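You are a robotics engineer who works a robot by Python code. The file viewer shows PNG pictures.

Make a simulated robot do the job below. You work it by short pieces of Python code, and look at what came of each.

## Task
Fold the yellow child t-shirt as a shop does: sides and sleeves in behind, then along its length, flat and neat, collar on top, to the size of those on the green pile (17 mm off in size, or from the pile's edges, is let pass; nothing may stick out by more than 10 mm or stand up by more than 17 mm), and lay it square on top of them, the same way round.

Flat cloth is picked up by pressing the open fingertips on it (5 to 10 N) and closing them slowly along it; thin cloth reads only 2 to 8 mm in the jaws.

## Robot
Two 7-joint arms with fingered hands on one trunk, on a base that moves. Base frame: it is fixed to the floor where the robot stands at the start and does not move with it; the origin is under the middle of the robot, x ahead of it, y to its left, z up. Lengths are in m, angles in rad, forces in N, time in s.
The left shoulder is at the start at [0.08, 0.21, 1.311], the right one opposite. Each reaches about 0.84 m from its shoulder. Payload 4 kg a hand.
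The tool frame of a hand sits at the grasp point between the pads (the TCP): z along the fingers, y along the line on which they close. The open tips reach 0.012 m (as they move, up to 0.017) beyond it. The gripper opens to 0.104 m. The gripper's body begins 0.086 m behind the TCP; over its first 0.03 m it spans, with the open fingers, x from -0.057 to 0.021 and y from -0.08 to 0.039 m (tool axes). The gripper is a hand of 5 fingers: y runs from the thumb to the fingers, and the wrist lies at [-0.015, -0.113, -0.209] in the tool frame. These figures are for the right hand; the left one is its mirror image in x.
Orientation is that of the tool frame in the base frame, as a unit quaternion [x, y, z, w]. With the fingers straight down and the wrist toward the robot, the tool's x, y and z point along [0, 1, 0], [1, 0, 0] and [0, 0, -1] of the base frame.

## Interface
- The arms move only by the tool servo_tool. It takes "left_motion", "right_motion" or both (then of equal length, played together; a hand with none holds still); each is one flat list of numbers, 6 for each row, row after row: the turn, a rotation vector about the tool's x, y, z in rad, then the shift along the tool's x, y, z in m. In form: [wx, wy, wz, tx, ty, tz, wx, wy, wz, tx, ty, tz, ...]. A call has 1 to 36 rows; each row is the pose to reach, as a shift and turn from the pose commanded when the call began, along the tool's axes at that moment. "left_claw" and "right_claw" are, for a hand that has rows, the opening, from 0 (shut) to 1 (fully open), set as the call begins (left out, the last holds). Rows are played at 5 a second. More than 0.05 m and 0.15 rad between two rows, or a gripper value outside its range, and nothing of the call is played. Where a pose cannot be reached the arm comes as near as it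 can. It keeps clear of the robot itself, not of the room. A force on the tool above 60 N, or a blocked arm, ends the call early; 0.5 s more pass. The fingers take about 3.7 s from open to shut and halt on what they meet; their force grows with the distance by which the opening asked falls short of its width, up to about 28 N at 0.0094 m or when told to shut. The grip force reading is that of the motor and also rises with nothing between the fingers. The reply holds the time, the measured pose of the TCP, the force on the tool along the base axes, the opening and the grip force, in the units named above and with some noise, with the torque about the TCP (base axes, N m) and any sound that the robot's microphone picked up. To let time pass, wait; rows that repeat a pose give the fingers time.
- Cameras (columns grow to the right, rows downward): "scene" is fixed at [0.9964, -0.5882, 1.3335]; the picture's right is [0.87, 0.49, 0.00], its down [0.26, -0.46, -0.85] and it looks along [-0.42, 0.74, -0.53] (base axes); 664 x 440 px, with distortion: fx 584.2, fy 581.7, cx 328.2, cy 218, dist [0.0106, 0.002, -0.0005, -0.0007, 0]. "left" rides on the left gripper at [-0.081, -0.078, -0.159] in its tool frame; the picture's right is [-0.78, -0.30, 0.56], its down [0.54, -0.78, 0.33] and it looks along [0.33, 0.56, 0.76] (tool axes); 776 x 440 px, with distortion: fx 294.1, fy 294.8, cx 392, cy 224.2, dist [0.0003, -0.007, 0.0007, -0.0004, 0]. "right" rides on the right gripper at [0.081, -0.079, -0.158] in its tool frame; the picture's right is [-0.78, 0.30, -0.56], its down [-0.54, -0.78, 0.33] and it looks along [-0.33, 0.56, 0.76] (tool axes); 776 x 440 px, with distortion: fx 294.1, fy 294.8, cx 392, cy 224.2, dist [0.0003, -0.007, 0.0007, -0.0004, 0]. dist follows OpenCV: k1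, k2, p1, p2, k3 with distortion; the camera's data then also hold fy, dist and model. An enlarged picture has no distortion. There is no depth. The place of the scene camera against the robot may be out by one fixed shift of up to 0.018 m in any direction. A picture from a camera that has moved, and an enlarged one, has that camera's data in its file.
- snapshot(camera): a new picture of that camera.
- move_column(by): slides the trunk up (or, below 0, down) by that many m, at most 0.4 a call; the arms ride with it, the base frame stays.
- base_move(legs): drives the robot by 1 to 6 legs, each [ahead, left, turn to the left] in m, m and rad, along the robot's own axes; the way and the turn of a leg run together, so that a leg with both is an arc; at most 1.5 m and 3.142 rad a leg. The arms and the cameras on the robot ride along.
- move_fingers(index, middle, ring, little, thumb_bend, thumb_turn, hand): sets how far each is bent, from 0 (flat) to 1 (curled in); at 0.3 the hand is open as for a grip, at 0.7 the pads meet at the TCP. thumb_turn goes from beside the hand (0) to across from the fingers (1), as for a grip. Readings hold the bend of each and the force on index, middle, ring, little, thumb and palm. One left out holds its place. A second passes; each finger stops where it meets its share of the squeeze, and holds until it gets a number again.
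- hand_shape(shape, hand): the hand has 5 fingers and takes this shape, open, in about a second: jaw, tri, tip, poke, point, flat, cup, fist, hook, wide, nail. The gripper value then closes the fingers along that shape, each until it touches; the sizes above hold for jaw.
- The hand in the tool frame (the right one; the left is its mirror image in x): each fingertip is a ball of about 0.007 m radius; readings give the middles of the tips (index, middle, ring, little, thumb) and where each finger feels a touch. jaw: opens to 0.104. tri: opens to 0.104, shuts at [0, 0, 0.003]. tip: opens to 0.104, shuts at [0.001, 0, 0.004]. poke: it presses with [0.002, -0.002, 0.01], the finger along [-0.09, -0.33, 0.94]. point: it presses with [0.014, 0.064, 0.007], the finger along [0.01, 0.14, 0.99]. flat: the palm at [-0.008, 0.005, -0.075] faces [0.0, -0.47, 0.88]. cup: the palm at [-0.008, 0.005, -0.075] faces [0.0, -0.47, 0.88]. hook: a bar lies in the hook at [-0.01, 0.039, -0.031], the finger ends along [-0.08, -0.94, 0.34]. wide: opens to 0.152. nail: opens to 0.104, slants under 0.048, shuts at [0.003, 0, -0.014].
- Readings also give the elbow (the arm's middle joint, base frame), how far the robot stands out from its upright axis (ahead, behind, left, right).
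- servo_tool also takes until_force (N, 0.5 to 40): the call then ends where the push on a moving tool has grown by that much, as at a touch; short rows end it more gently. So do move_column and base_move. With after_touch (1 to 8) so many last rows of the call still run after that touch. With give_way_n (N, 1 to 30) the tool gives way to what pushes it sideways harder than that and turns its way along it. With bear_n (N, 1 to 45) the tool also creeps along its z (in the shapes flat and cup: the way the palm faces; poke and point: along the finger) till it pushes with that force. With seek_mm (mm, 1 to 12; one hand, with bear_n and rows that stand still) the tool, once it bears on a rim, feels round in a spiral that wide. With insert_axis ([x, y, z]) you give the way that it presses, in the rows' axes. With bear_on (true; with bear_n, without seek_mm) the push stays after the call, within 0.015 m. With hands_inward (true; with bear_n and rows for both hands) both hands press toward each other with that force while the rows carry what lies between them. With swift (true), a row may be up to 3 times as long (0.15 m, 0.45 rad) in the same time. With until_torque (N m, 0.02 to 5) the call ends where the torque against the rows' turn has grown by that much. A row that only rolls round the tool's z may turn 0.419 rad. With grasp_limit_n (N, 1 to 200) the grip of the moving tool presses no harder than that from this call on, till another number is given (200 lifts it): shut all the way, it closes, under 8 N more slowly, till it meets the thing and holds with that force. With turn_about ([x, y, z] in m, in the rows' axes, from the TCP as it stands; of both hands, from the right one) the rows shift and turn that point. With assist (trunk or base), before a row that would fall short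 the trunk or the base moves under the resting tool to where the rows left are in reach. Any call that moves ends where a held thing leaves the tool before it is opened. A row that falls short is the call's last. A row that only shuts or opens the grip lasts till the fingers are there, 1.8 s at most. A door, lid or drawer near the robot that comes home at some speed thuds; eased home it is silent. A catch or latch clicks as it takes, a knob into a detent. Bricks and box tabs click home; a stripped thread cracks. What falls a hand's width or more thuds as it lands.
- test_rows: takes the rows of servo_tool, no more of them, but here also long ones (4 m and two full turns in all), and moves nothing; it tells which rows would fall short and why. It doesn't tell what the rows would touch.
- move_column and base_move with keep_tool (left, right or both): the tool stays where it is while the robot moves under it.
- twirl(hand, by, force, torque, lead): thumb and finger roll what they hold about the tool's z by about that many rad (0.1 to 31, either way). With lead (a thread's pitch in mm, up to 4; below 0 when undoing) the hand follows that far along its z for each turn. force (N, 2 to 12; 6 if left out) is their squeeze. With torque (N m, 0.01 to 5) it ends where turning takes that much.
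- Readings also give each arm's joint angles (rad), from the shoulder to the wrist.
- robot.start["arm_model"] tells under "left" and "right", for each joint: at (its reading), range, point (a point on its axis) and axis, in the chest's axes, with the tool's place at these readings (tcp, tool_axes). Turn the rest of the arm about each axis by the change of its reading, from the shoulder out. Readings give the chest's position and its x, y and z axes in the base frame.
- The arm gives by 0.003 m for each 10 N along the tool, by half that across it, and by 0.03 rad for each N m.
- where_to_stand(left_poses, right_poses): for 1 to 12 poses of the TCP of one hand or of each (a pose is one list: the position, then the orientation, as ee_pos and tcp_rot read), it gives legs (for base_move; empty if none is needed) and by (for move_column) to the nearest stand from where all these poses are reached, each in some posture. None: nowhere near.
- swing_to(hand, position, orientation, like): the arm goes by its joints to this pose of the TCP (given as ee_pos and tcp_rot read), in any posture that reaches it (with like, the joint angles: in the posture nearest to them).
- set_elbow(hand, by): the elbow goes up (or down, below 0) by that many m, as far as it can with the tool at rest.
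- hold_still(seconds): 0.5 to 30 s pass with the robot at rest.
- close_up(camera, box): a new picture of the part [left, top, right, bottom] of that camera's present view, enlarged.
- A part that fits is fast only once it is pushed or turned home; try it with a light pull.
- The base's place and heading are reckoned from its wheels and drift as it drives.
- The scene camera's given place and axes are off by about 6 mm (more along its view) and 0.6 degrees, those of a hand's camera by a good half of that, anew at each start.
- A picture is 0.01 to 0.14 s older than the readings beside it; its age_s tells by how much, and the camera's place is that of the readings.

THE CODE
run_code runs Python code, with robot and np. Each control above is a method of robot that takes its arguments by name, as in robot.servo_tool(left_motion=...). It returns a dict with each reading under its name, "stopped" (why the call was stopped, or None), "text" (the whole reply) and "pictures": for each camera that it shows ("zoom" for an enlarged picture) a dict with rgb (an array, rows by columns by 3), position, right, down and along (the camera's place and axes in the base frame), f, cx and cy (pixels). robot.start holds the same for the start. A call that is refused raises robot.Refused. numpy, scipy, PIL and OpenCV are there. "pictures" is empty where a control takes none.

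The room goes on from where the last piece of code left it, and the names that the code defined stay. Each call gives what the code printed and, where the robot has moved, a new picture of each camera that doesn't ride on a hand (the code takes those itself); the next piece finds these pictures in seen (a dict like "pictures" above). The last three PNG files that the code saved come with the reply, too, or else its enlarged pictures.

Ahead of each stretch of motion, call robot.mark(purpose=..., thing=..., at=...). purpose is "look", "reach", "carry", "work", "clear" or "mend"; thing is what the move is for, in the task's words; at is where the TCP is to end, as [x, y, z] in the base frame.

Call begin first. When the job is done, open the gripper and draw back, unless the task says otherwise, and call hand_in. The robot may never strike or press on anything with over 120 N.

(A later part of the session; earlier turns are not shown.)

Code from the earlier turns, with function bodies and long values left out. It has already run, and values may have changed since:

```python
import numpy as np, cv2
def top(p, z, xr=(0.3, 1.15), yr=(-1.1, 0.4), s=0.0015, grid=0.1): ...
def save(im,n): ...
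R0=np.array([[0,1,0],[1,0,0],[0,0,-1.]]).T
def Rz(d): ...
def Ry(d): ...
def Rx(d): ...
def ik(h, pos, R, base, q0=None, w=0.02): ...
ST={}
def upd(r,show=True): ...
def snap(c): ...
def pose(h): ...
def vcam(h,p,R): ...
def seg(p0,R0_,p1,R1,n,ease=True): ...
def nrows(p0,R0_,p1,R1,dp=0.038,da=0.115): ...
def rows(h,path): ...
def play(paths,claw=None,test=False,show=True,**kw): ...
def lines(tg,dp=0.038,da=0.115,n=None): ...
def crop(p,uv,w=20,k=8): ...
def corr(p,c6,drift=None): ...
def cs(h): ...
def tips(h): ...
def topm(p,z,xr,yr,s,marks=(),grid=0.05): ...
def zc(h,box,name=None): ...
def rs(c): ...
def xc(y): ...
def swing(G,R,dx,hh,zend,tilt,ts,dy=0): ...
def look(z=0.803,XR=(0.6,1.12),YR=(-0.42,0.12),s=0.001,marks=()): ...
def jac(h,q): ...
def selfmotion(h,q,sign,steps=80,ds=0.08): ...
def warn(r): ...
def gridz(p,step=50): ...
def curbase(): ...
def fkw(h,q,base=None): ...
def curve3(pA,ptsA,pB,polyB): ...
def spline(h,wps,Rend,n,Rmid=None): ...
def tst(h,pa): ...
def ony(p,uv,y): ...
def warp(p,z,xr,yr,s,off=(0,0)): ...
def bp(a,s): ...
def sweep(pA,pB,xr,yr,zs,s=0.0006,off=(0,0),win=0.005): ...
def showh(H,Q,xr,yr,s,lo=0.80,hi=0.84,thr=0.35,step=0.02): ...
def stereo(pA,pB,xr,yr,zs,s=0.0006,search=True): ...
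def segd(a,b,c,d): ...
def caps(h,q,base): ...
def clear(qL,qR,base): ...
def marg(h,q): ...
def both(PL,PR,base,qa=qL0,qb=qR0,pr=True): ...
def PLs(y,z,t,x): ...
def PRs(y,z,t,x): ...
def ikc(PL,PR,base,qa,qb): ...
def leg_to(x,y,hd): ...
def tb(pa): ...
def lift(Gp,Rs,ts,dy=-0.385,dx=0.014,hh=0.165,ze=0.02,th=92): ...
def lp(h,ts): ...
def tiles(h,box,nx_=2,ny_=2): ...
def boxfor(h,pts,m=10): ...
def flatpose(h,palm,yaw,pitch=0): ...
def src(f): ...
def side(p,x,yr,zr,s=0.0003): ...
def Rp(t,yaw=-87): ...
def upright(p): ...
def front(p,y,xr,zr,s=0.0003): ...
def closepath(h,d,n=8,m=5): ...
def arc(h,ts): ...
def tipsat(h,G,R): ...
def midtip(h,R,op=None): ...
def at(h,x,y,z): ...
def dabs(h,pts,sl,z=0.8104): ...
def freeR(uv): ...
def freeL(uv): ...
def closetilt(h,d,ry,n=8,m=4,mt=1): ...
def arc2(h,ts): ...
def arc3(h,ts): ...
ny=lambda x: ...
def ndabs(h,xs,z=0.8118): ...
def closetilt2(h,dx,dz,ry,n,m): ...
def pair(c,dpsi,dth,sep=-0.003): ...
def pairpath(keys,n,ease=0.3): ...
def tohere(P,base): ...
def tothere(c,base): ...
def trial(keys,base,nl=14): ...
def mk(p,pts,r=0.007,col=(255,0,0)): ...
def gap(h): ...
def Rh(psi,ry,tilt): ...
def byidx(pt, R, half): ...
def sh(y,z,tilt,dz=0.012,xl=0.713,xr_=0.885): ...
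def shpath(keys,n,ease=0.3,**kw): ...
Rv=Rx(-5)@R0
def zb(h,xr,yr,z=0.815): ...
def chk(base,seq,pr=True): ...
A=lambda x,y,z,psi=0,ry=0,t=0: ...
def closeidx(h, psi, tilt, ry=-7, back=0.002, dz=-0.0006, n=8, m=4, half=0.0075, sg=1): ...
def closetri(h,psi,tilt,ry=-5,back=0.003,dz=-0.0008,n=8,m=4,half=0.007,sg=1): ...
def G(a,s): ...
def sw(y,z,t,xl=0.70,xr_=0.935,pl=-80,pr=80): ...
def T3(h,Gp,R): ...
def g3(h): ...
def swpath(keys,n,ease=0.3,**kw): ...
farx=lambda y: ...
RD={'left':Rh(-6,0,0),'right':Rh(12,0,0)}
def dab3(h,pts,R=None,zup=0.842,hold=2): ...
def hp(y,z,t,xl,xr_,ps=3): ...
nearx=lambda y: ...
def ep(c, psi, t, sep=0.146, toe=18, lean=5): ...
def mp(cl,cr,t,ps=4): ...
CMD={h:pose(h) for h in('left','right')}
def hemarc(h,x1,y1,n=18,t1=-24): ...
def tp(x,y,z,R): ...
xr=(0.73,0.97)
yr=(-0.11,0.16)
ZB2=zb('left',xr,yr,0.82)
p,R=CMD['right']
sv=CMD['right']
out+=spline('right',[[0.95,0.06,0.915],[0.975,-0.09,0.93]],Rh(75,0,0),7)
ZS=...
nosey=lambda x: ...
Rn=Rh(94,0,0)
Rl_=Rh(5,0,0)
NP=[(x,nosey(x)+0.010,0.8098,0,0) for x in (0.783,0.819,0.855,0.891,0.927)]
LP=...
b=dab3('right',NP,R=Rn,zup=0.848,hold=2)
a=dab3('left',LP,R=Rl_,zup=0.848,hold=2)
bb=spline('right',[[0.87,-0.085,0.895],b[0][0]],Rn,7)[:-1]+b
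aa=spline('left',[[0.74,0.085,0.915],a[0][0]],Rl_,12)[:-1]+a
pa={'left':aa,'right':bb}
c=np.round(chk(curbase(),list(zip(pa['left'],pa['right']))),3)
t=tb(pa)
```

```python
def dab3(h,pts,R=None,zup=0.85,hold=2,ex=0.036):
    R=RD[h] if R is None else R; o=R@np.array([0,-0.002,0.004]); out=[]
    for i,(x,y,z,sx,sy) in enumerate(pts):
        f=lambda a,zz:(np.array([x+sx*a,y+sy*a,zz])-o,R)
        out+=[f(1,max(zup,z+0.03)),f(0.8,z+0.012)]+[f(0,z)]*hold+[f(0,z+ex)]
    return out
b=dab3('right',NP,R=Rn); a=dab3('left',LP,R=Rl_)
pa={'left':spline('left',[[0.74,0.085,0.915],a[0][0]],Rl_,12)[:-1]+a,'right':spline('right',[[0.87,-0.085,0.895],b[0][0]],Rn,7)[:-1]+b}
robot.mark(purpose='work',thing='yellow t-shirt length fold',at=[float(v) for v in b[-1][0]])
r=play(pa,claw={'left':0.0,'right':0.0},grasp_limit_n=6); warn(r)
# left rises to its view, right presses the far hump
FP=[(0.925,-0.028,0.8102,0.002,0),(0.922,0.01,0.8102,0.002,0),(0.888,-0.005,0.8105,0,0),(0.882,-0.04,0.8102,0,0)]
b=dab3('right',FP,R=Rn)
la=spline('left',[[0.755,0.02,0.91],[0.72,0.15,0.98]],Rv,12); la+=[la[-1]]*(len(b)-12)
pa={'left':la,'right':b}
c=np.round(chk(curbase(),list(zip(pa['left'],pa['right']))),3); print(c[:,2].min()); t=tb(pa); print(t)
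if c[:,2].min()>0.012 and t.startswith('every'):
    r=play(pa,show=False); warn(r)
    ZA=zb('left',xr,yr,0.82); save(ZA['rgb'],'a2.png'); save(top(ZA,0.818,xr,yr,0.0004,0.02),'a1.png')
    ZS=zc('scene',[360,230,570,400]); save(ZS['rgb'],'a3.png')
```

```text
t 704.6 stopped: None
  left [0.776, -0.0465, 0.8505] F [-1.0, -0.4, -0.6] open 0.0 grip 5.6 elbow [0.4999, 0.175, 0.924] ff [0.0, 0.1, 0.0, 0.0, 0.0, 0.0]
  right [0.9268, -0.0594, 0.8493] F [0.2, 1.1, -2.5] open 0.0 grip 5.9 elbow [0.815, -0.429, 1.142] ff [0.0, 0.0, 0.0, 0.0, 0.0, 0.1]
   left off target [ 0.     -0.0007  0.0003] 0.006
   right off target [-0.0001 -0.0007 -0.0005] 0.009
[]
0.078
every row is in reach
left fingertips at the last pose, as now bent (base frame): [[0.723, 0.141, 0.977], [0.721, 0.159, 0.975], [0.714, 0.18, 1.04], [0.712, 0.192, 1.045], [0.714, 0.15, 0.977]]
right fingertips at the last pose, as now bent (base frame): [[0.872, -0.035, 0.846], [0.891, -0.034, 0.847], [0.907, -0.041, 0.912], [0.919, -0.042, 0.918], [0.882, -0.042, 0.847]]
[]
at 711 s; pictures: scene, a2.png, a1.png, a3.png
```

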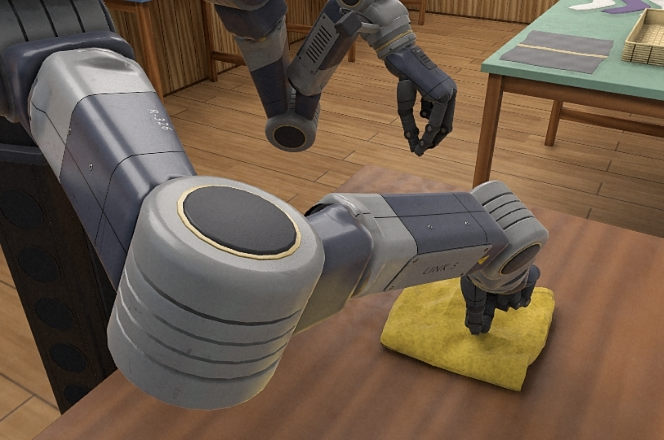

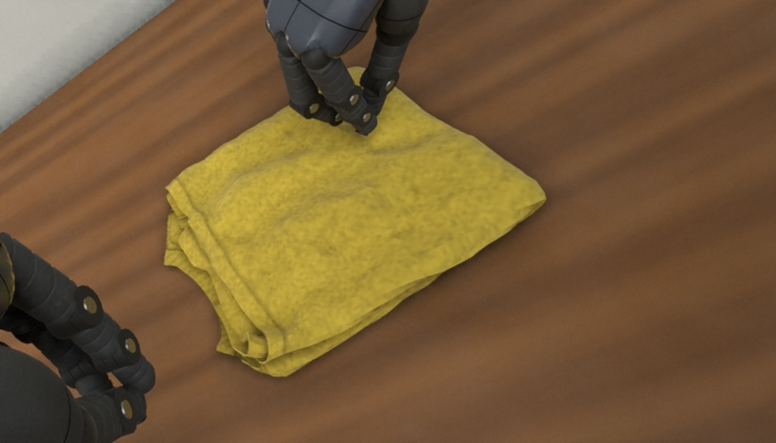

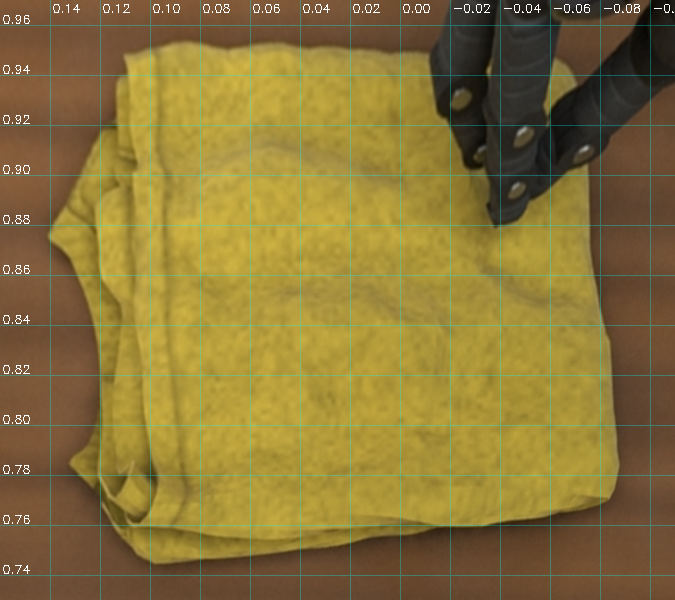

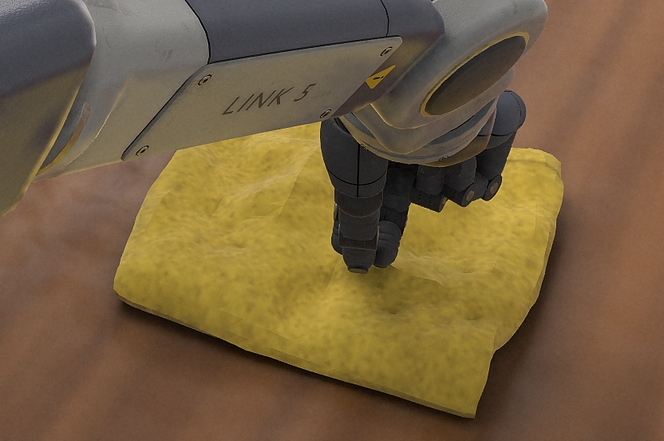

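```python
r=upd(robot.snapshot(camera='scene'),False)
print(curbase(),{h:np.round(CMD[h][0],3) for h in CMD})
robot.mark(purpose='reach',thing='yellow t-shirt collar end',at=[0.91,0.11,0.82])
pa={'right':spline('right',[[0.91,-0.03,0.89],[0.99,0.0,0.94]],Rh(94,0,0),5)}
t=tb(pa); print(t)
if t.startswith('every'):
    r=play(pa,show=False)
    xr=(0.73,0.97); yr=(-0.11,0.16)
    ZA=zb('left',xr,yr,0.82)
    r=play(lines({'left':(np.array([0.765,0.20,0.965]),Rv)},n=3),show=False)
    ZB=zb('left',xr,yr,0.82)
    H,Q,C=stereo(ZA,ZB,xr,yr,np.arange(0.798,0.87,0.001),s=0.0004)
    save(np.hstack([showh(H,Q,xr,yr,0.0004,hi=0.86,step=0.02),top(ZB,0.82,xr,yr,0.0004,0.02)]),'a1.png')
    save(ZB['rgb'],'a2.png')
    ZS=zc('scene',[360,230,570,400]); save(ZS['rgb'],'a3.png')
```

```text
(0.4182, -0.1187, np.float64(15.870930925123805), 1.2097) {'left': array([0.72 , 0.151, 0.98 ]), 'right': array([ 0.882, -0.038,  0.851])}
every row is in reach
right fingertips at the last pose, as now bent (base frame): [[0.981, 0.004, 0.935], [0.999, 0.003, 0.936], [1.015, -0.004, 1.0], [1.026, -0.004, 1.005], [0.989, -0.003, 0.937]]
offset 0.0 [0.092 0.108 0.14  0.21  0.41  0.66  0.57  0.349 0.273 0.26  0.251] dv 0.2119328601984679
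at 714 s; pictures: scene, a1.png, a2.png, a3.png
```

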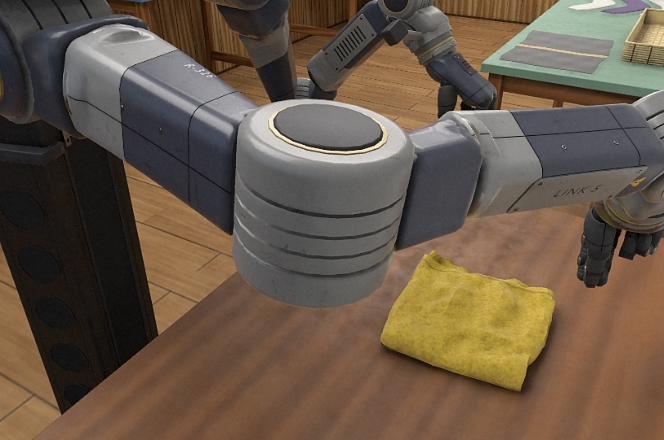

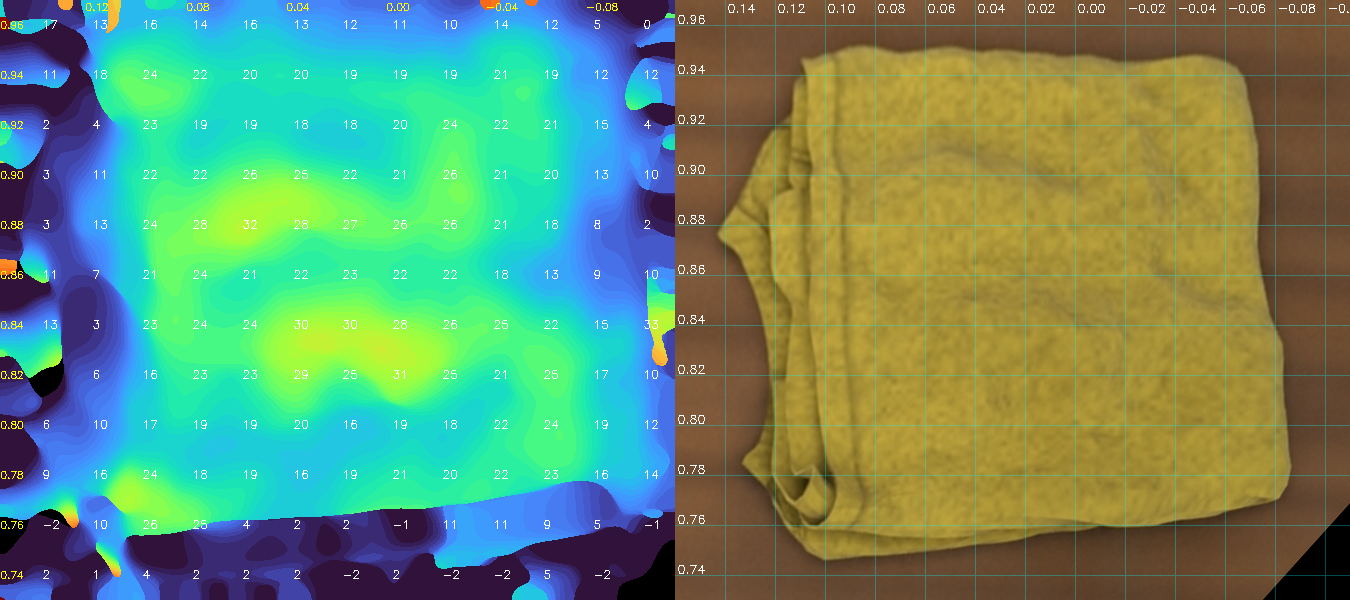

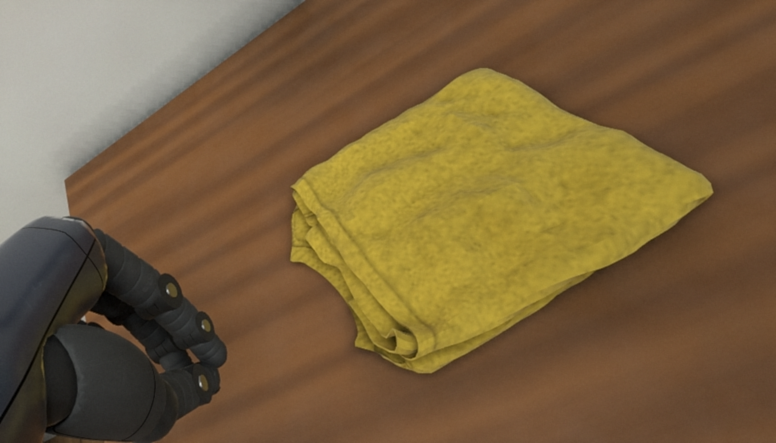

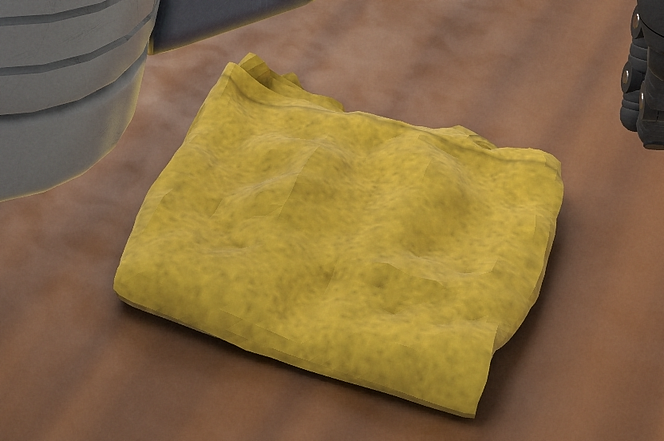

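```python
save(ZA['rgb'],'a1.png')
save(np.hstack([top(ZS,0.812,xr,yr,0.0004,0.02),top(ZA,0.812,xr,yr,0.0004,0.02)]),'a2.png')
qa=np.array(ST['left_joint angles']); qb=np.array(ST['right_joint angles'])
def ep(c,psi,t,sep=0.15,toe=15,lean=5):
    M=Rz(psi)@Ry(t)
    return (np.array(c)+Rz(psi)@np.array([0,sep/2,0]),M@Rx(-lean)@Rz(-toe)@R0),(np.array(c)-Rz(psi)@np.array([0,sep/2,0]),M@Rx(lean)@Rz(toe)@R0)
seq=[ep((0.843,0.11,0.86),94,0),ep((0.843,0.11,0.815),94,0),ep((0.847,0.05,0.94),94,-5),ep((0.855,-0.06,1.06),90,-15)]
res=[]
for base in [(bx,by,bh,1.21) for bx in (0.42,0.48) for by in (-0.40,-0.32,-0.24,-0.16) for bh in (25,35,45,55)]:
    o=np.array(chk(base,seq)); res.append((''.join('.' if e<0.002 and c>0.005 and m>0.04 else 'x' for e,m,c in o),round(o[:,0].max(),3),round(o[:,1].min(),2),round(o[:,2].min(),3),np.round(base,2)))
res.sort(key=lambda r:(r[0].count('x'),r[1],-r[2]))
for r_ in res[:8]: print(r_)
seq2=[ep((0.98,-0.77,1.08),3,-20),ep((1.15,-0.765,1.045),3,-32),ep((1.06,-0.77,0.97),3,-38),ep((0.965,-0.775,0.875),3,-46),ep((0.92,-0.775,0.89),3,-46)]
res=[]
for base in [(bx,by,bh,bz) for bx in (0.42,0.48) for by in (-0.56,) for bh in (-5,-15,-25) for bz in (1.12,1.21)]:
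    o=np.array(chk(base,seq2)); res.append((''.join('.' if e<0.002 and c>0.005 and m>0.04 else 'x' for e,m,c in o),round(o[:,0].max(),3),round(o[:,1].min(),2),round(o[:,2].min(),3),np.round(base,2)))
res.sort(key=lambda r:(r[0].count('x'),r[1],-r[2]))
for r_ in res[:8]: print(r_)
```

```text
('....', np.float64(0.0), np.float64(0.35), np.float64(0.014), array([ 0.42, -0.32, 55.  ,  1.21]))
('....', np.float64(0.0), np.float64(0.32), np.float64(0.014), array([ 0.48, -0.4 , 55.  ,  1.21]))
('....', np.float64(0.0), np.float64(0.27), np.float64(0.014), array([ 0.48, -0.32, 45.  ,  1.21]))
('....', np.float64(0.0), np.float64(0.26), np.float64(0.014), array([ 0.42, -0.24, 35.  ,  1.21]))
('....', np.float64(0.0), np.float64(0.25), np.float64(0.014), array([ 0.48, -0.32, 55.  ,  1.21]))
('....', np.float64(0.0), np.float64(0.24), np.float64(0.014), array([ 0.42, -0.24, 45.  ,  1.21]))
('....', np.float64(0.0), np.float64(0.21), np.float64(0.014), array([ 0.42, -0.32, 45.  ,  1.21]))
('....', np.float64(0.0), np.float64(0.12), np.float64(0.014), array([ 0.48, -0.24, 25.  ,  1.21]))
('.....', np.float64(0.0), np.float64(0.51), np.float64(0.014), array([ 0.42, -0.56, -5.  ,  1.21]))
('.....', np.float64(0.0), np.float64(0.45), np.float64(0.014), array([  0.42,  -0.56, -15.  ,   1.21]))
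('.....', np.float64(0.0), np.float64(0.42), np.float64(0.014), array([ 0.42, -0.56, -5.  ,  1.12]))
('.....', np.float64(0.0), np.float64(0.41), np.float64(0.014), array([  0.42,  -0.56, -25.  ,   1.21]))
('.....', np.float64(0.0), np.float64(0.4), np.float64(0.014), array([ 0.48, -0.56, -5.  ,  1.21]))
('.....', np.float64(0.0), np.float64(0.37), np.float64(0.014), array([  0.42,  -0.56, -15.  ,   1.12]))
('.....', np.float64(0.0), np.float64(0.34), np.float64(0.014), array([  0.48,  -0.56, -15.  ,   1.21]))
('.....', np.float64(0.0), np.float64(0.33), np.float64(0.014), array([  0.42,  -0.56, -25.  ,   1.12]))
at 714 s; pictures: a1.png, a2.png
```

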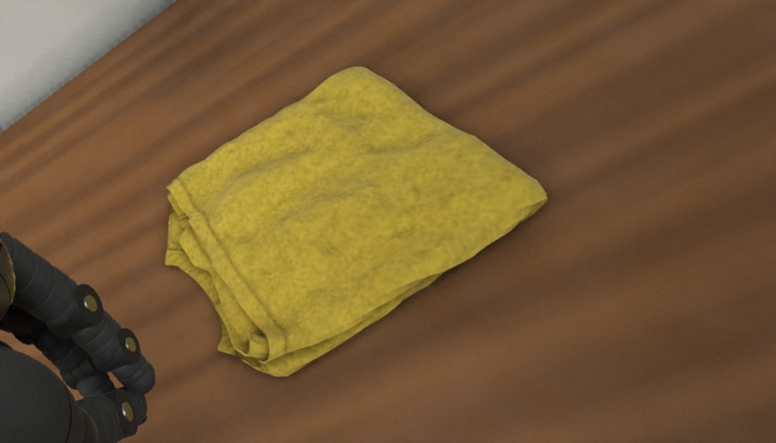

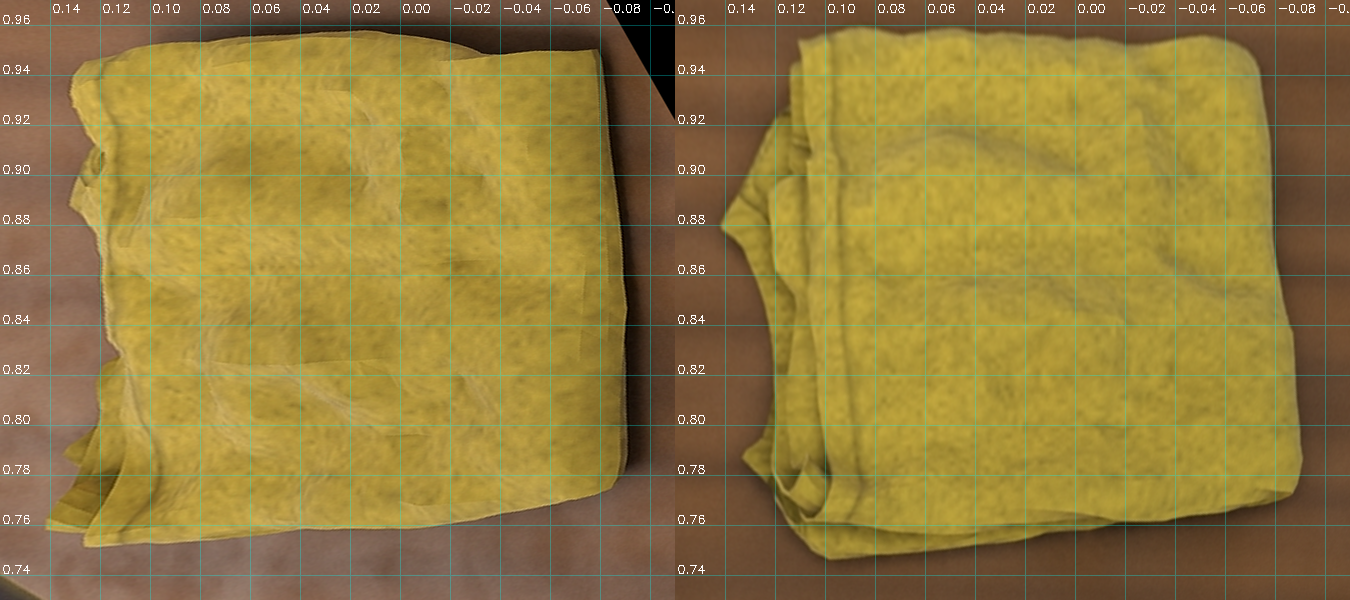

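```python
RaL=Rh(-84,2,0); RaR=Rh(92,-2,0)
IL=np.array([0.774,0.081,0.8215]); GL=byidx(IL,RaL,0.024)
TR=np.array([0.928,0.084,0.8185]); GR=byidx(TR,RaR,-0.022)
robot.mark(purpose='mend',thing='yellow t-shirt hem corners',at=[float(v) for v in GR])
pa={'left':spline('left',[[0.77,0.14,0.91],GL+np.array([0,0,0.04])],RaL,13),'right':lines({'right':(GR+np.array([0,0,0.04]),RaR)},n=13)['right']}
c=np.round(chk(curbase(),list(zip(pa['left'],pa['right']))),3); print(c[:,2].min()); t=tb(pa); print(t)
if c[:,2].min()>0.012 and t.startswith('every'):
    r=play(pa,claw={'left':0.31,'right':0.28},show=False); warn(r)
    ZL=zb('left',(0.74,0.83),(0.06,0.15),0.82); ZR=zb('right',(0.87,0.96),(0.06,0.15),0.82)
    save(mk(ZL,T3('left',GL,RaL)),'a1.png'); save(mk(ZR,T3('right',GR,RaR)),'a2.png')
    print(np.round(T3('left',GL,RaL),3),np.round(T3('right',GR,RaR),3))
    save(np.hstack([top(ZL,0.82,(0.73,0.85),(0.04,0.16),0.0003,0.02)[:400],top(ZR,0.82,(0.86,0.98),(0.04,0.16),0.0003,0.02)[:400]]),'a3.png')
```

```text
0.064
every row is in reach
left fingertips at the last pose, as now bent (base frame): [[0.763, 0.101, 0.861], [0.78, 0.104, 0.862], [0.796, 0.111, 0.927], [0.807, 0.113, 0.932], [0.77, 0.11, 0.864]]
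right fingertips at the last pose, as now bent (base frame): [[0.918, 0.11, 0.858], [0.937, 0.109, 0.858], [0.953, 0.099, 0.923], [0.965, 0.097, 0.928], [0.927, 0.103, 0.86]]
[]
[[0.765 0.081 0.822]
 [0.783 0.083 0.821]
 [0.768 0.129 0.824]] [[0.918 0.127 0.821]
 [0.935 0.129 0.82 ]
 [0.928 0.083 0.82 ]]
at 717 s; pictures: scene, a1.png, a2.png, a3.png
```

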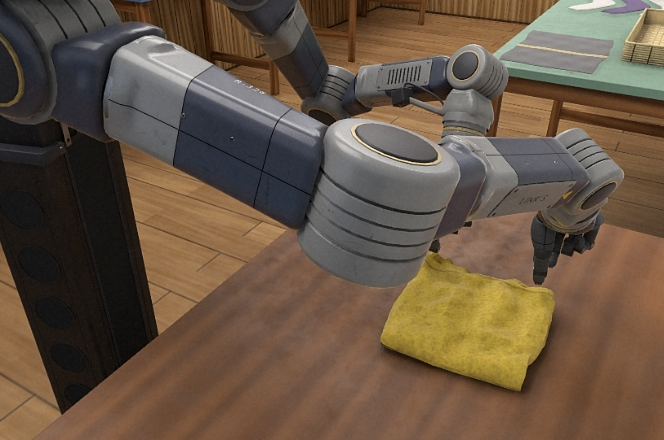

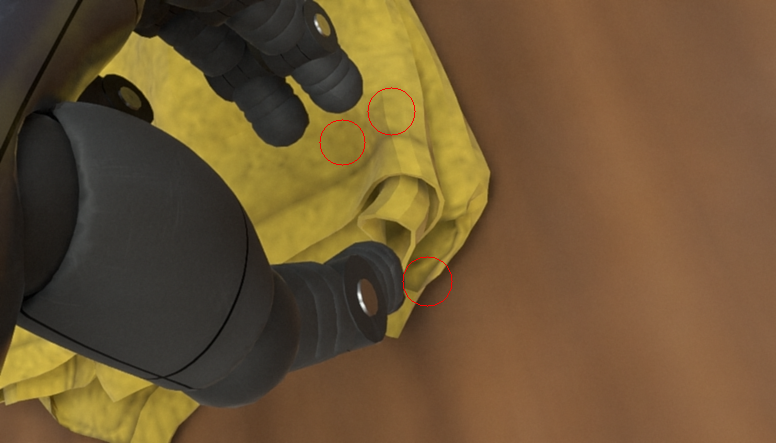

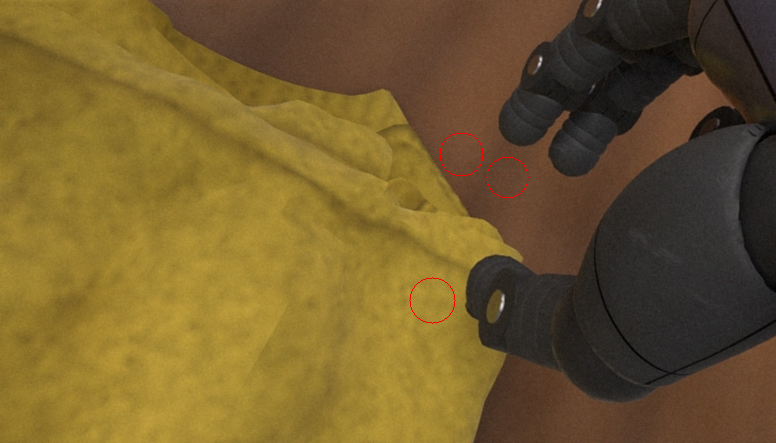

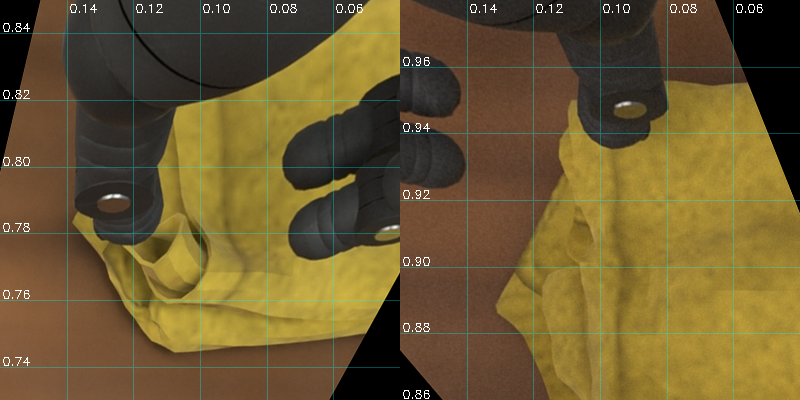

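```python
print(GL,GR)
print(pose('left'),pose('right'))
```

```text
[0.7715 0.1047 0.8263] [0.9272 0.1058 0.8233]
(array([0.7706, 0.1051, 0.8657]), array([[ 0.9948,  0.1018, -0.006 ],
       [ 0.102 , -0.994 ,  0.0398],
       [-0.002 , -0.0402, -0.9992]])) (array([0.9278, 0.1064, 0.8616]), array([[-0.9993, -0.0359, -0.0066],
       [-0.0361,  0.9988,  0.0339],
       [ 0.0054,  0.0341, -0.9994]]))
at 717 s; pictures: none, as the robot has not moved
```

```python
pl=cs('left'); pr=cs('right'); ps=cs('scene')
save(mk(pl,T3('left',GL,RaL)),'a.png'); save(mk(pr,T3('right',GR,RaR)),'b.png')
Z=zb('scene',(0.70,1.02),(-0.14,0.2)); save(Z['rgb'],'c.png')
print(T3('left',GL,RaL),T3('right',GR,RaR))
```

```text
[[0.7652 0.081  0.8217]
 [0.7831 0.083  0.8213]
 [0.7685 0.1289 0.8245]] [[0.9177 0.1266 0.8205]
 [0.935  0.1289 0.8201]
 [0.9284 0.0833 0.82  ]]
at 717 s; pictures: a.png, b.png, c.png
```

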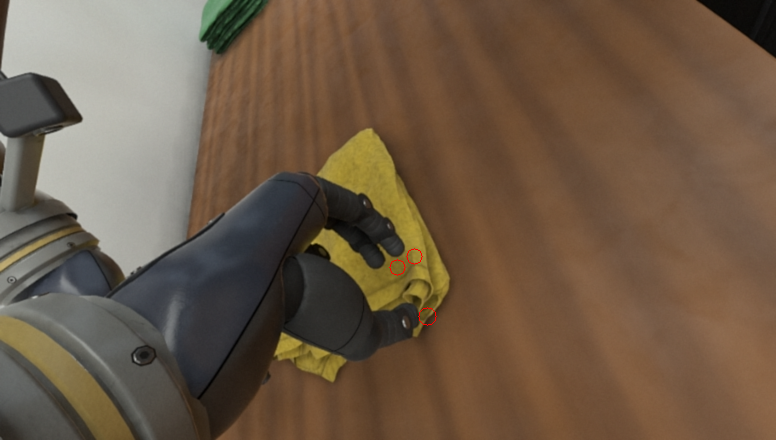

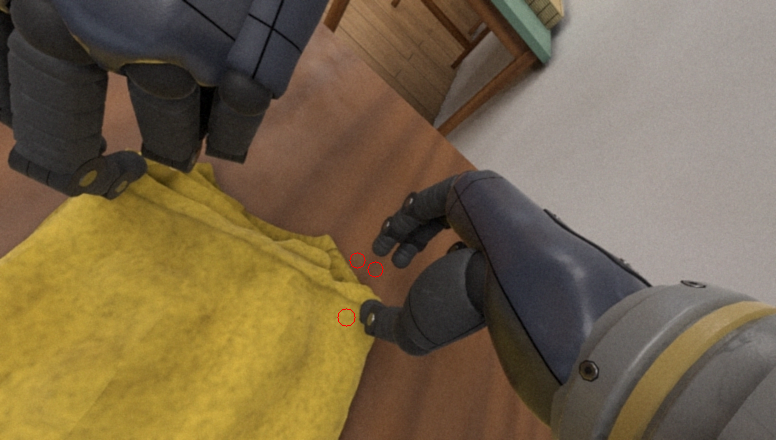

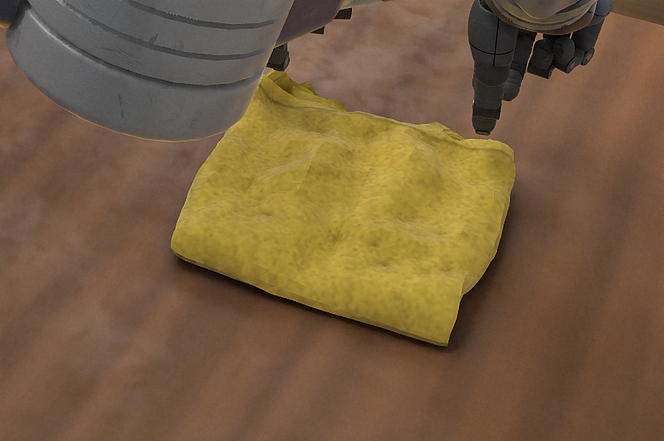

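```python
robot.mark(purpose='mend',thing='hem of the yellow t-shirt',at=[float(v) for v in GL])
CMD={h:pose(h) for h in('left','right')}
r=play(lines({'left':(GL,RaL),'right':(GR,RaR)},n=4)); warn(r)
print(tips('left')[[0,1,4]],tips('right')[[0,1,4]])
pl=cs('left'); pr=cs('right')
save(zb('left',(0.73,0.83),(0.05,0.16))['rgb'],'a.png'); save(zb('right',(0.87,0.98),(0.05,0.16))['rgb'],'b.png')
```

```text
t 718.4 stopped: None
  left [0.7723, 0.1047, 0.8259] F [-1.7, -0.1, 2.7] open 0.0296 grip 0.1 elbow [0.489, 0.269, 0.963] ff [0.0, 0.0, 0.0, 0.0, 0.0, 0.0]
  right [0.9275, 0.1063, 0.824] F [-0.1, 0.6, 0.9] open 0.03 grip 0.0 elbow [0.84, -0.282, 1.123] ff [0.0, 0.1, 0.1, 0.1, 0.0, 0.1]
   left off target [ 0.0008 -0.     -0.0004] 0.004
   right off target [0.0003 0.0005 0.0007] 0.003
[]
[[0.7659 0.081  0.8214]
 [0.7839 0.0829 0.821 ]
 [0.7693 0.1289 0.824 ]] [[0.918  0.1271 0.8212]
 [0.9353 0.1294 0.8208]
 [0.9287 0.0837 0.8207]]
at 718 s; pictures: scene, a.png, b.png
```

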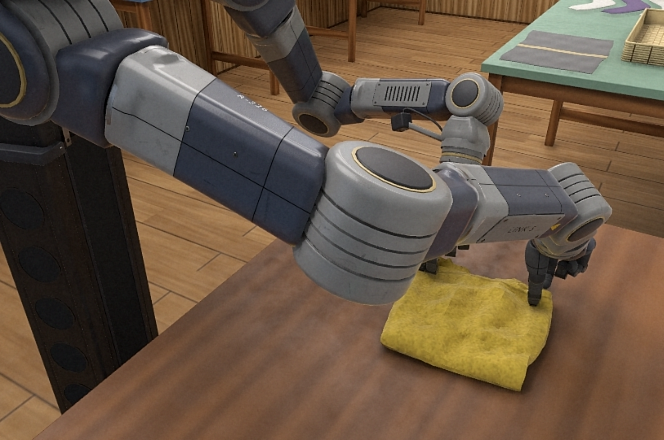

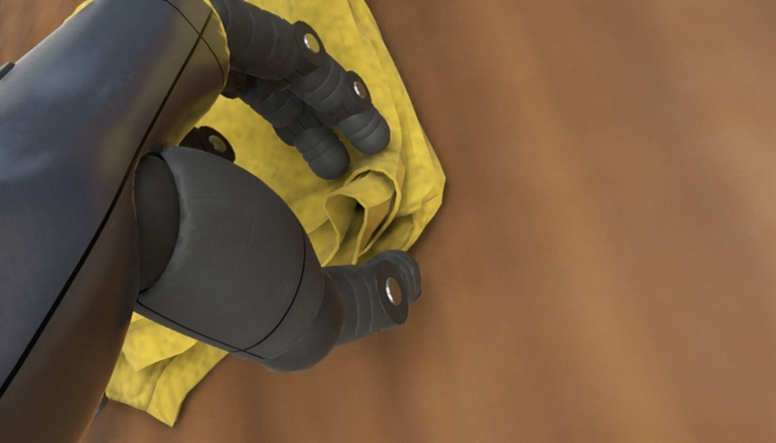

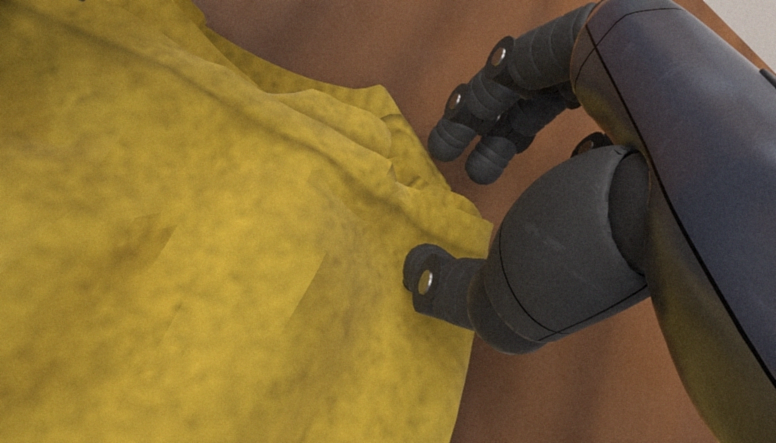

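```python
pa={'left':closetri('left',-84,0,ry=2,back=0.002,dz=-0.0015,n=8,m=5,sg=1),'right':closetri('right',92,0,ry=-2,back=0.002,dz=-0.003,n=8,m=5,sg=-1)}
r=play(pa,claw={'left':0,'right':0},grasp_limit_n=12); warn(r)
print(g3('left'),g3('right'))
print(tips('left')[[0,1,4]],tips('right')[[0,1,4]])
save(zb('left',(0.73,0.83),(0.05,0.16))['rgb'],'a.png'); save(zb('right',(0.87,0.98),(0.05,0.16))['rgb'],'b.png')
```

```text
t 720.4 stopped: None
  left [0.7731, 0.0908, 0.8246] F [-0.2, 1.1, 1.7] open 0.0 grip 12.0 elbow [0.492, 0.264, 0.961] ff [0.1, 0.0, 0.1, 0.1, 0.1, 0.1]
  right [0.9283, 0.0927, 0.8218] F [0.2, 3.3, 1.8] open 0.0 grip 12.2 elbow [0.84, -0.296, 1.121] ff [0.1, 0.0, 0.0, 0.1, 0.0, 0.1]
   left off target [-0.0009  0.0001  0.0002] 0.004
   right off target [-0.0001  0.0001  0.0008] 0.007
[]
[0.0145 0.015  0.0108] [0.0141 0.0148 0.012 ]
[[0.7646 0.0908 0.8219]
 [0.7837 0.088  0.8204]
 [0.7753 0.1004 0.8204]] [[0.92   0.0911 0.8186]
 [0.9351 0.0951 0.8165]
 [0.93   0.0812 0.8174]]
at 721 s; pictures: scene, a.png, b.png
```

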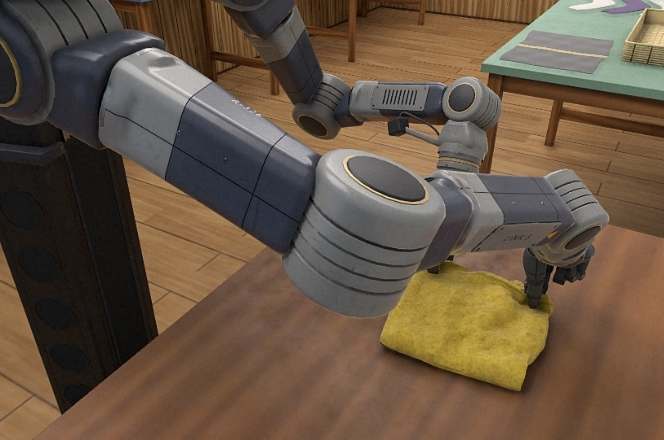

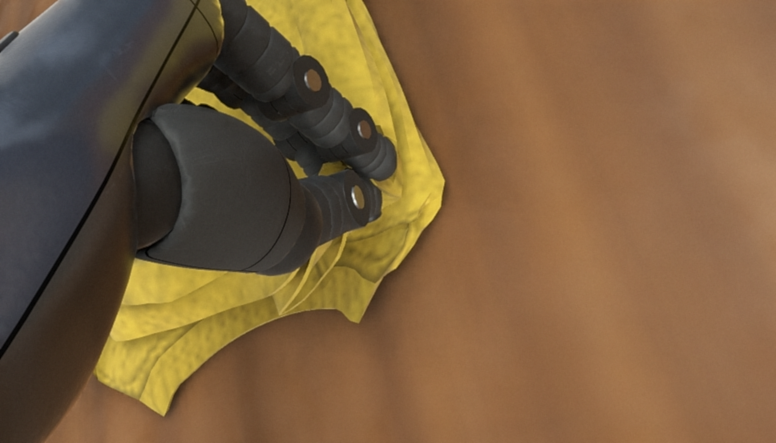

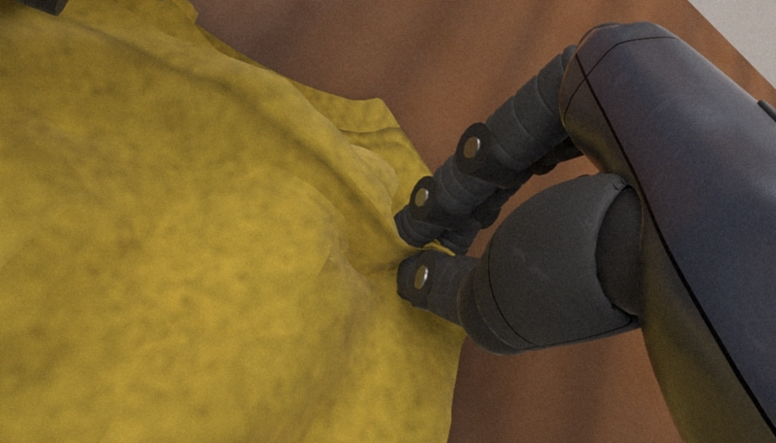

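```python
tg={h:(CMD[h][0]+np.array([0.001,-0.008,0.032]),CMD[h][1]) for h in('left','right')}
r=play(lines(tg,n=4)); warn(r)
print(g3('left'),g3('right'))
save(zb('left',(0.73,0.86),(0.02,0.17))['rgb'],'a.png'); save(zb('right',(0.85,0.99),(0.02,0.17))['rgb'],'b.png'); save(zb('scene',(0.70,1.02),(-0.14,0.2))['rgb'],'c.png')
```

```text
t 722.0 stopped: None
  left [0.7745, 0.0824, 0.8565] F [-0.4, 0.9, 1.0] open 0.0 grip 12.1 elbow [0.505, 0.271, 0.969] ff [0.0, 0.0, 0.1, 0.0, 0.0, 0.1]
  right [0.9299, 0.0841, 0.8527] F [0.4, 1.1, -2.1] open 0.0 grip 12.1 elbow [0.845, -0.31, 1.138] ff [0.0, 0.0, 0.0, 0.0, 0.0, 0.0]
   left off target [ 0.0004 -0.0004 -0.0001] 0.0
   right off target [ 0.0006 -0.0006 -0.0011] 0.0
[]
[0.0145 0.0152 0.0111] [0.0151 0.0156 0.013 ]
at 722 s; pictures: scene, a.png, b.png, c.png
```

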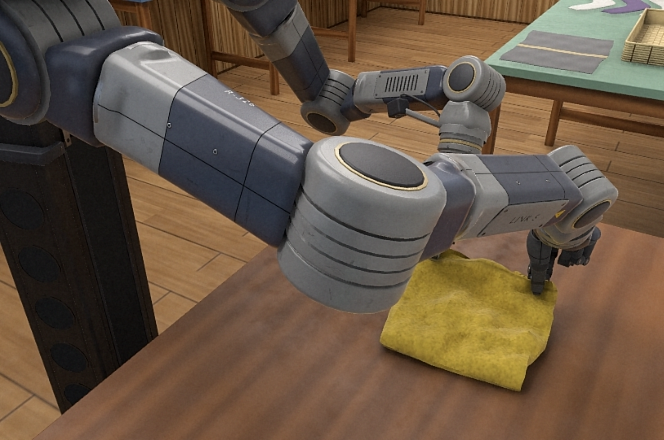

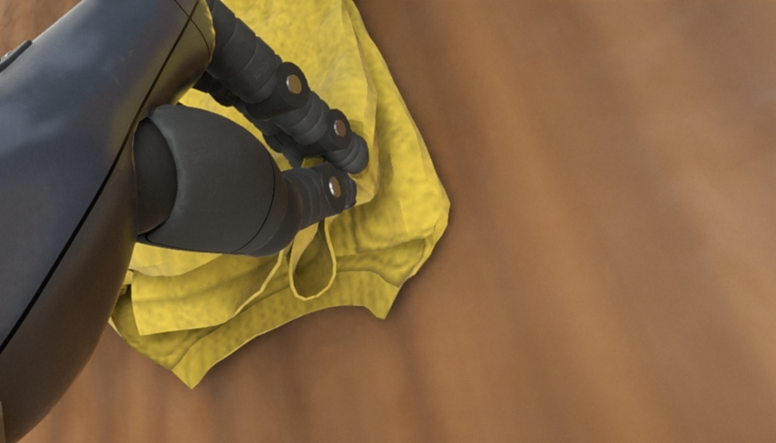

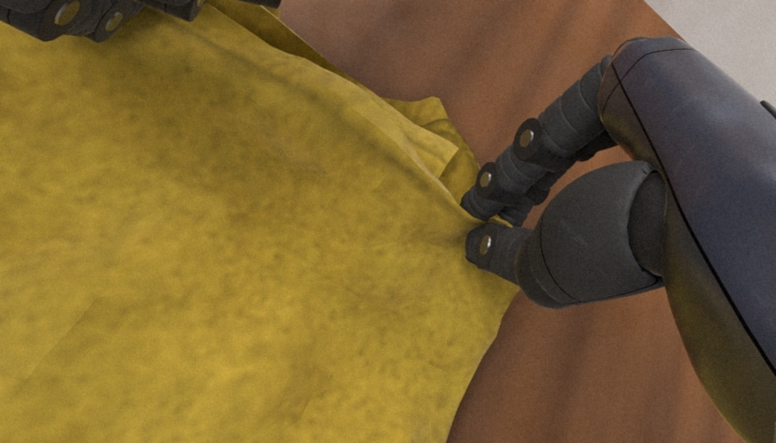

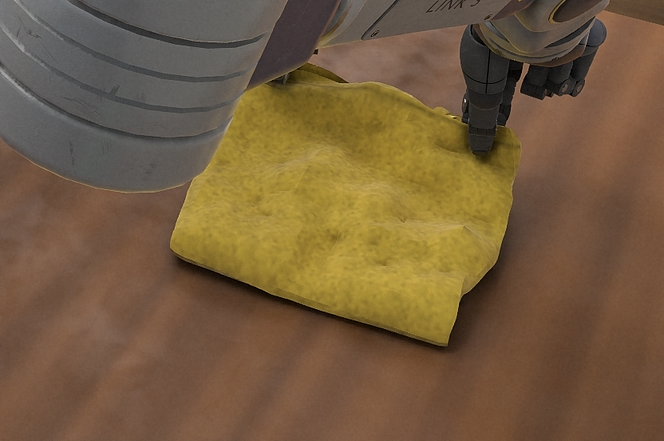

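```python
def backarc(h,x1,y1,yn,n=18,t1=10,z1=0.822):
    p,R=CMD[h]; r=(p[1]+0.008-y1)/2; yc=y1+r
    w=[]
    for a,k in((42,0.93),(85,0.88),(125,0.92),(155,0.97)):
        y=yc+k*r*np.cos(np.radians(a)); z=0.817+k*r*np.sin(np.radians(a))
        w.append([p[0]+(x1-p[0])*(y-p[1])/(y1-p[1]),y,z])
    w.append([x1,y1,z1])
    return spline(h,w,Rx(t1)@Rh(-86 if h=='left' else 94,0,0),n)
pa={'left':backarc('left',0.797,-0.258,0),'right':backarc('right',0.949,-0.240,0)}
print(tb(pa))
for h in pa: print(np.array([p for p,_ in pa[h]])[::3])
print(Rx(10)@Rh(-86,0,0))
```

```text
every row is in reach
left fingertips at the last pose, as now bent (base frame): [[0.79, -0.256, 0.818], [0.809, -0.26, 0.815], [0.823, -0.263, 0.885], [0.835, -0.263, 0.892], [0.801, -0.248, 0.818]]
right fingertips at the last pose, as now bent (base frame): [[0.94, -0.24, 0.82], [0.955, -0.236, 0.819], [0.974, -0.254, 0.887], [0.986, -0.255, 0.892], [0.95, -0.25, 0.817]]
[[ 0.7751  0.0732  0.8738]
 [ 0.7778  0.0318  0.9298]
 [ 0.7828 -0.0433  0.9657]
 [ 0.7887 -0.1325  0.965 ]
 [ 0.7937 -0.2083  0.9248]
 [ 0.7963 -0.248   0.8618]]
[[ 0.9304  0.0756  0.8695]
 [ 0.9327  0.0372  0.9237]
 [ 0.9369 -0.0343  0.9586]
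 [ 0.9419 -0.1197  0.9583]
 [ 0.9462 -0.1922  0.9202]
 [ 0.9484 -0.2304  0.86  ]]
[[ 0.9976  0.0698  0.    ]
 [ 0.0687 -0.9824  0.1736]
 [ 0.0121 -0.1732 -0.9848]]
at 722 s; pictures: scene
```

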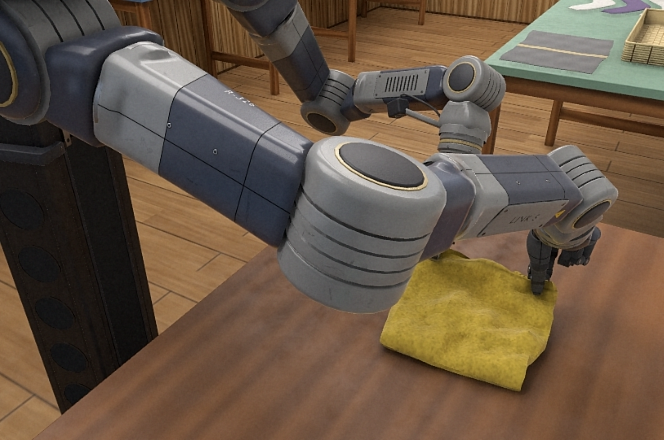

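```python
robot.mark(purpose='mend',thing='hem of the yellow t-shirt',at=[0.797,-0.258,0.822])
r=play(pa); warn(r)
print(g3('left'),g3('right'))
pl=cs('left'); pr=cs('right'); save(pl['rgb'],'a.png'); save(pr['rgb'],'b.png')
```

```text
t 727.2 stopped: None
  left [0.7986, -0.2582, 0.8204] F [-0.4, 0.3, 1.9] open 0.0 grip 12.2 elbow [0.68, 0.092, 1.033] ff [0.1, 0.1, 0.1, 0.0, 0.1, 0.0]
  right [0.9496, -0.2398, 0.8229] F [0.2, 0.3, 0.0] open 0.0 grip 12.1 elbow [0.713, -0.521, 1.087] ff [0.0, 0.1, 0.0, 0.0, 0.0, 0.1]
   left off target [ 0.0016 -0.0002 -0.0016] 0.006
   right off target [0.0006 0.0002 0.0009] 0.007
[]
[0.014  0.016  0.0115] [0.0151 0.0164 0.0129]
at 727 s; pictures: scene, a.png, b.png
```

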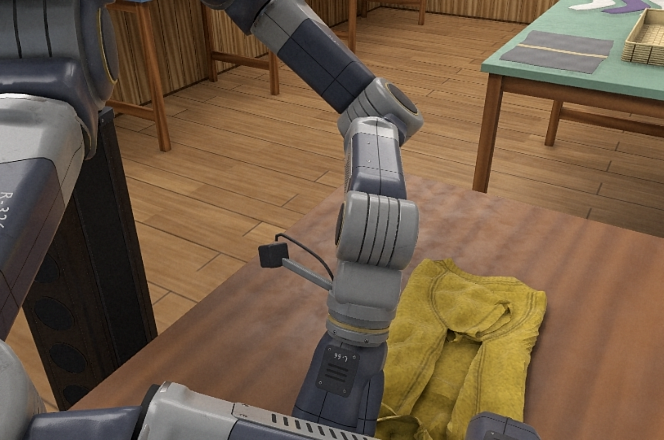

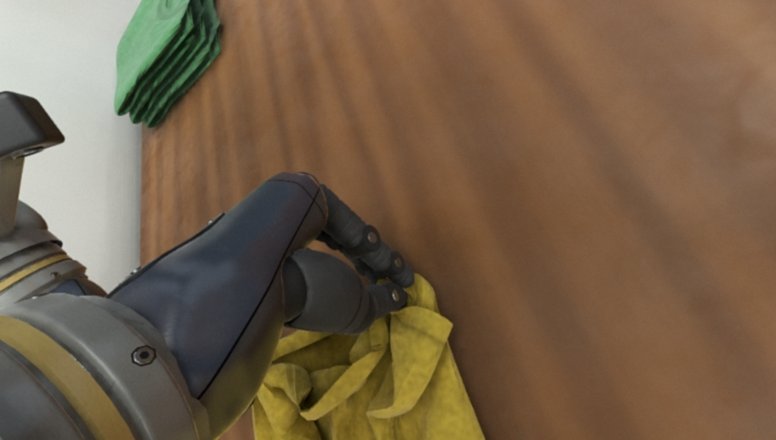

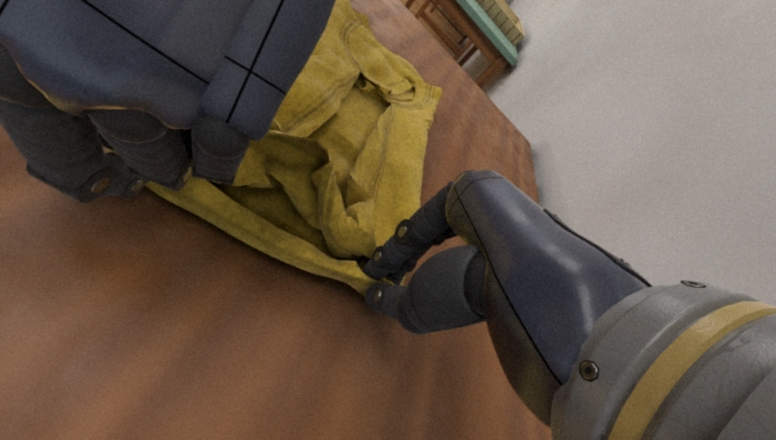

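```python
save(zc('left',[230,240,510,439])['rgb'],'a.png'); save(zc('right',[150,0,500,330])['rgb'],'b.png'); save(zc('scene',[360,240,600,439])['rgb'],'c.png')
```

```text
at 727 s; pictures: a.png, b.png, c.png
```

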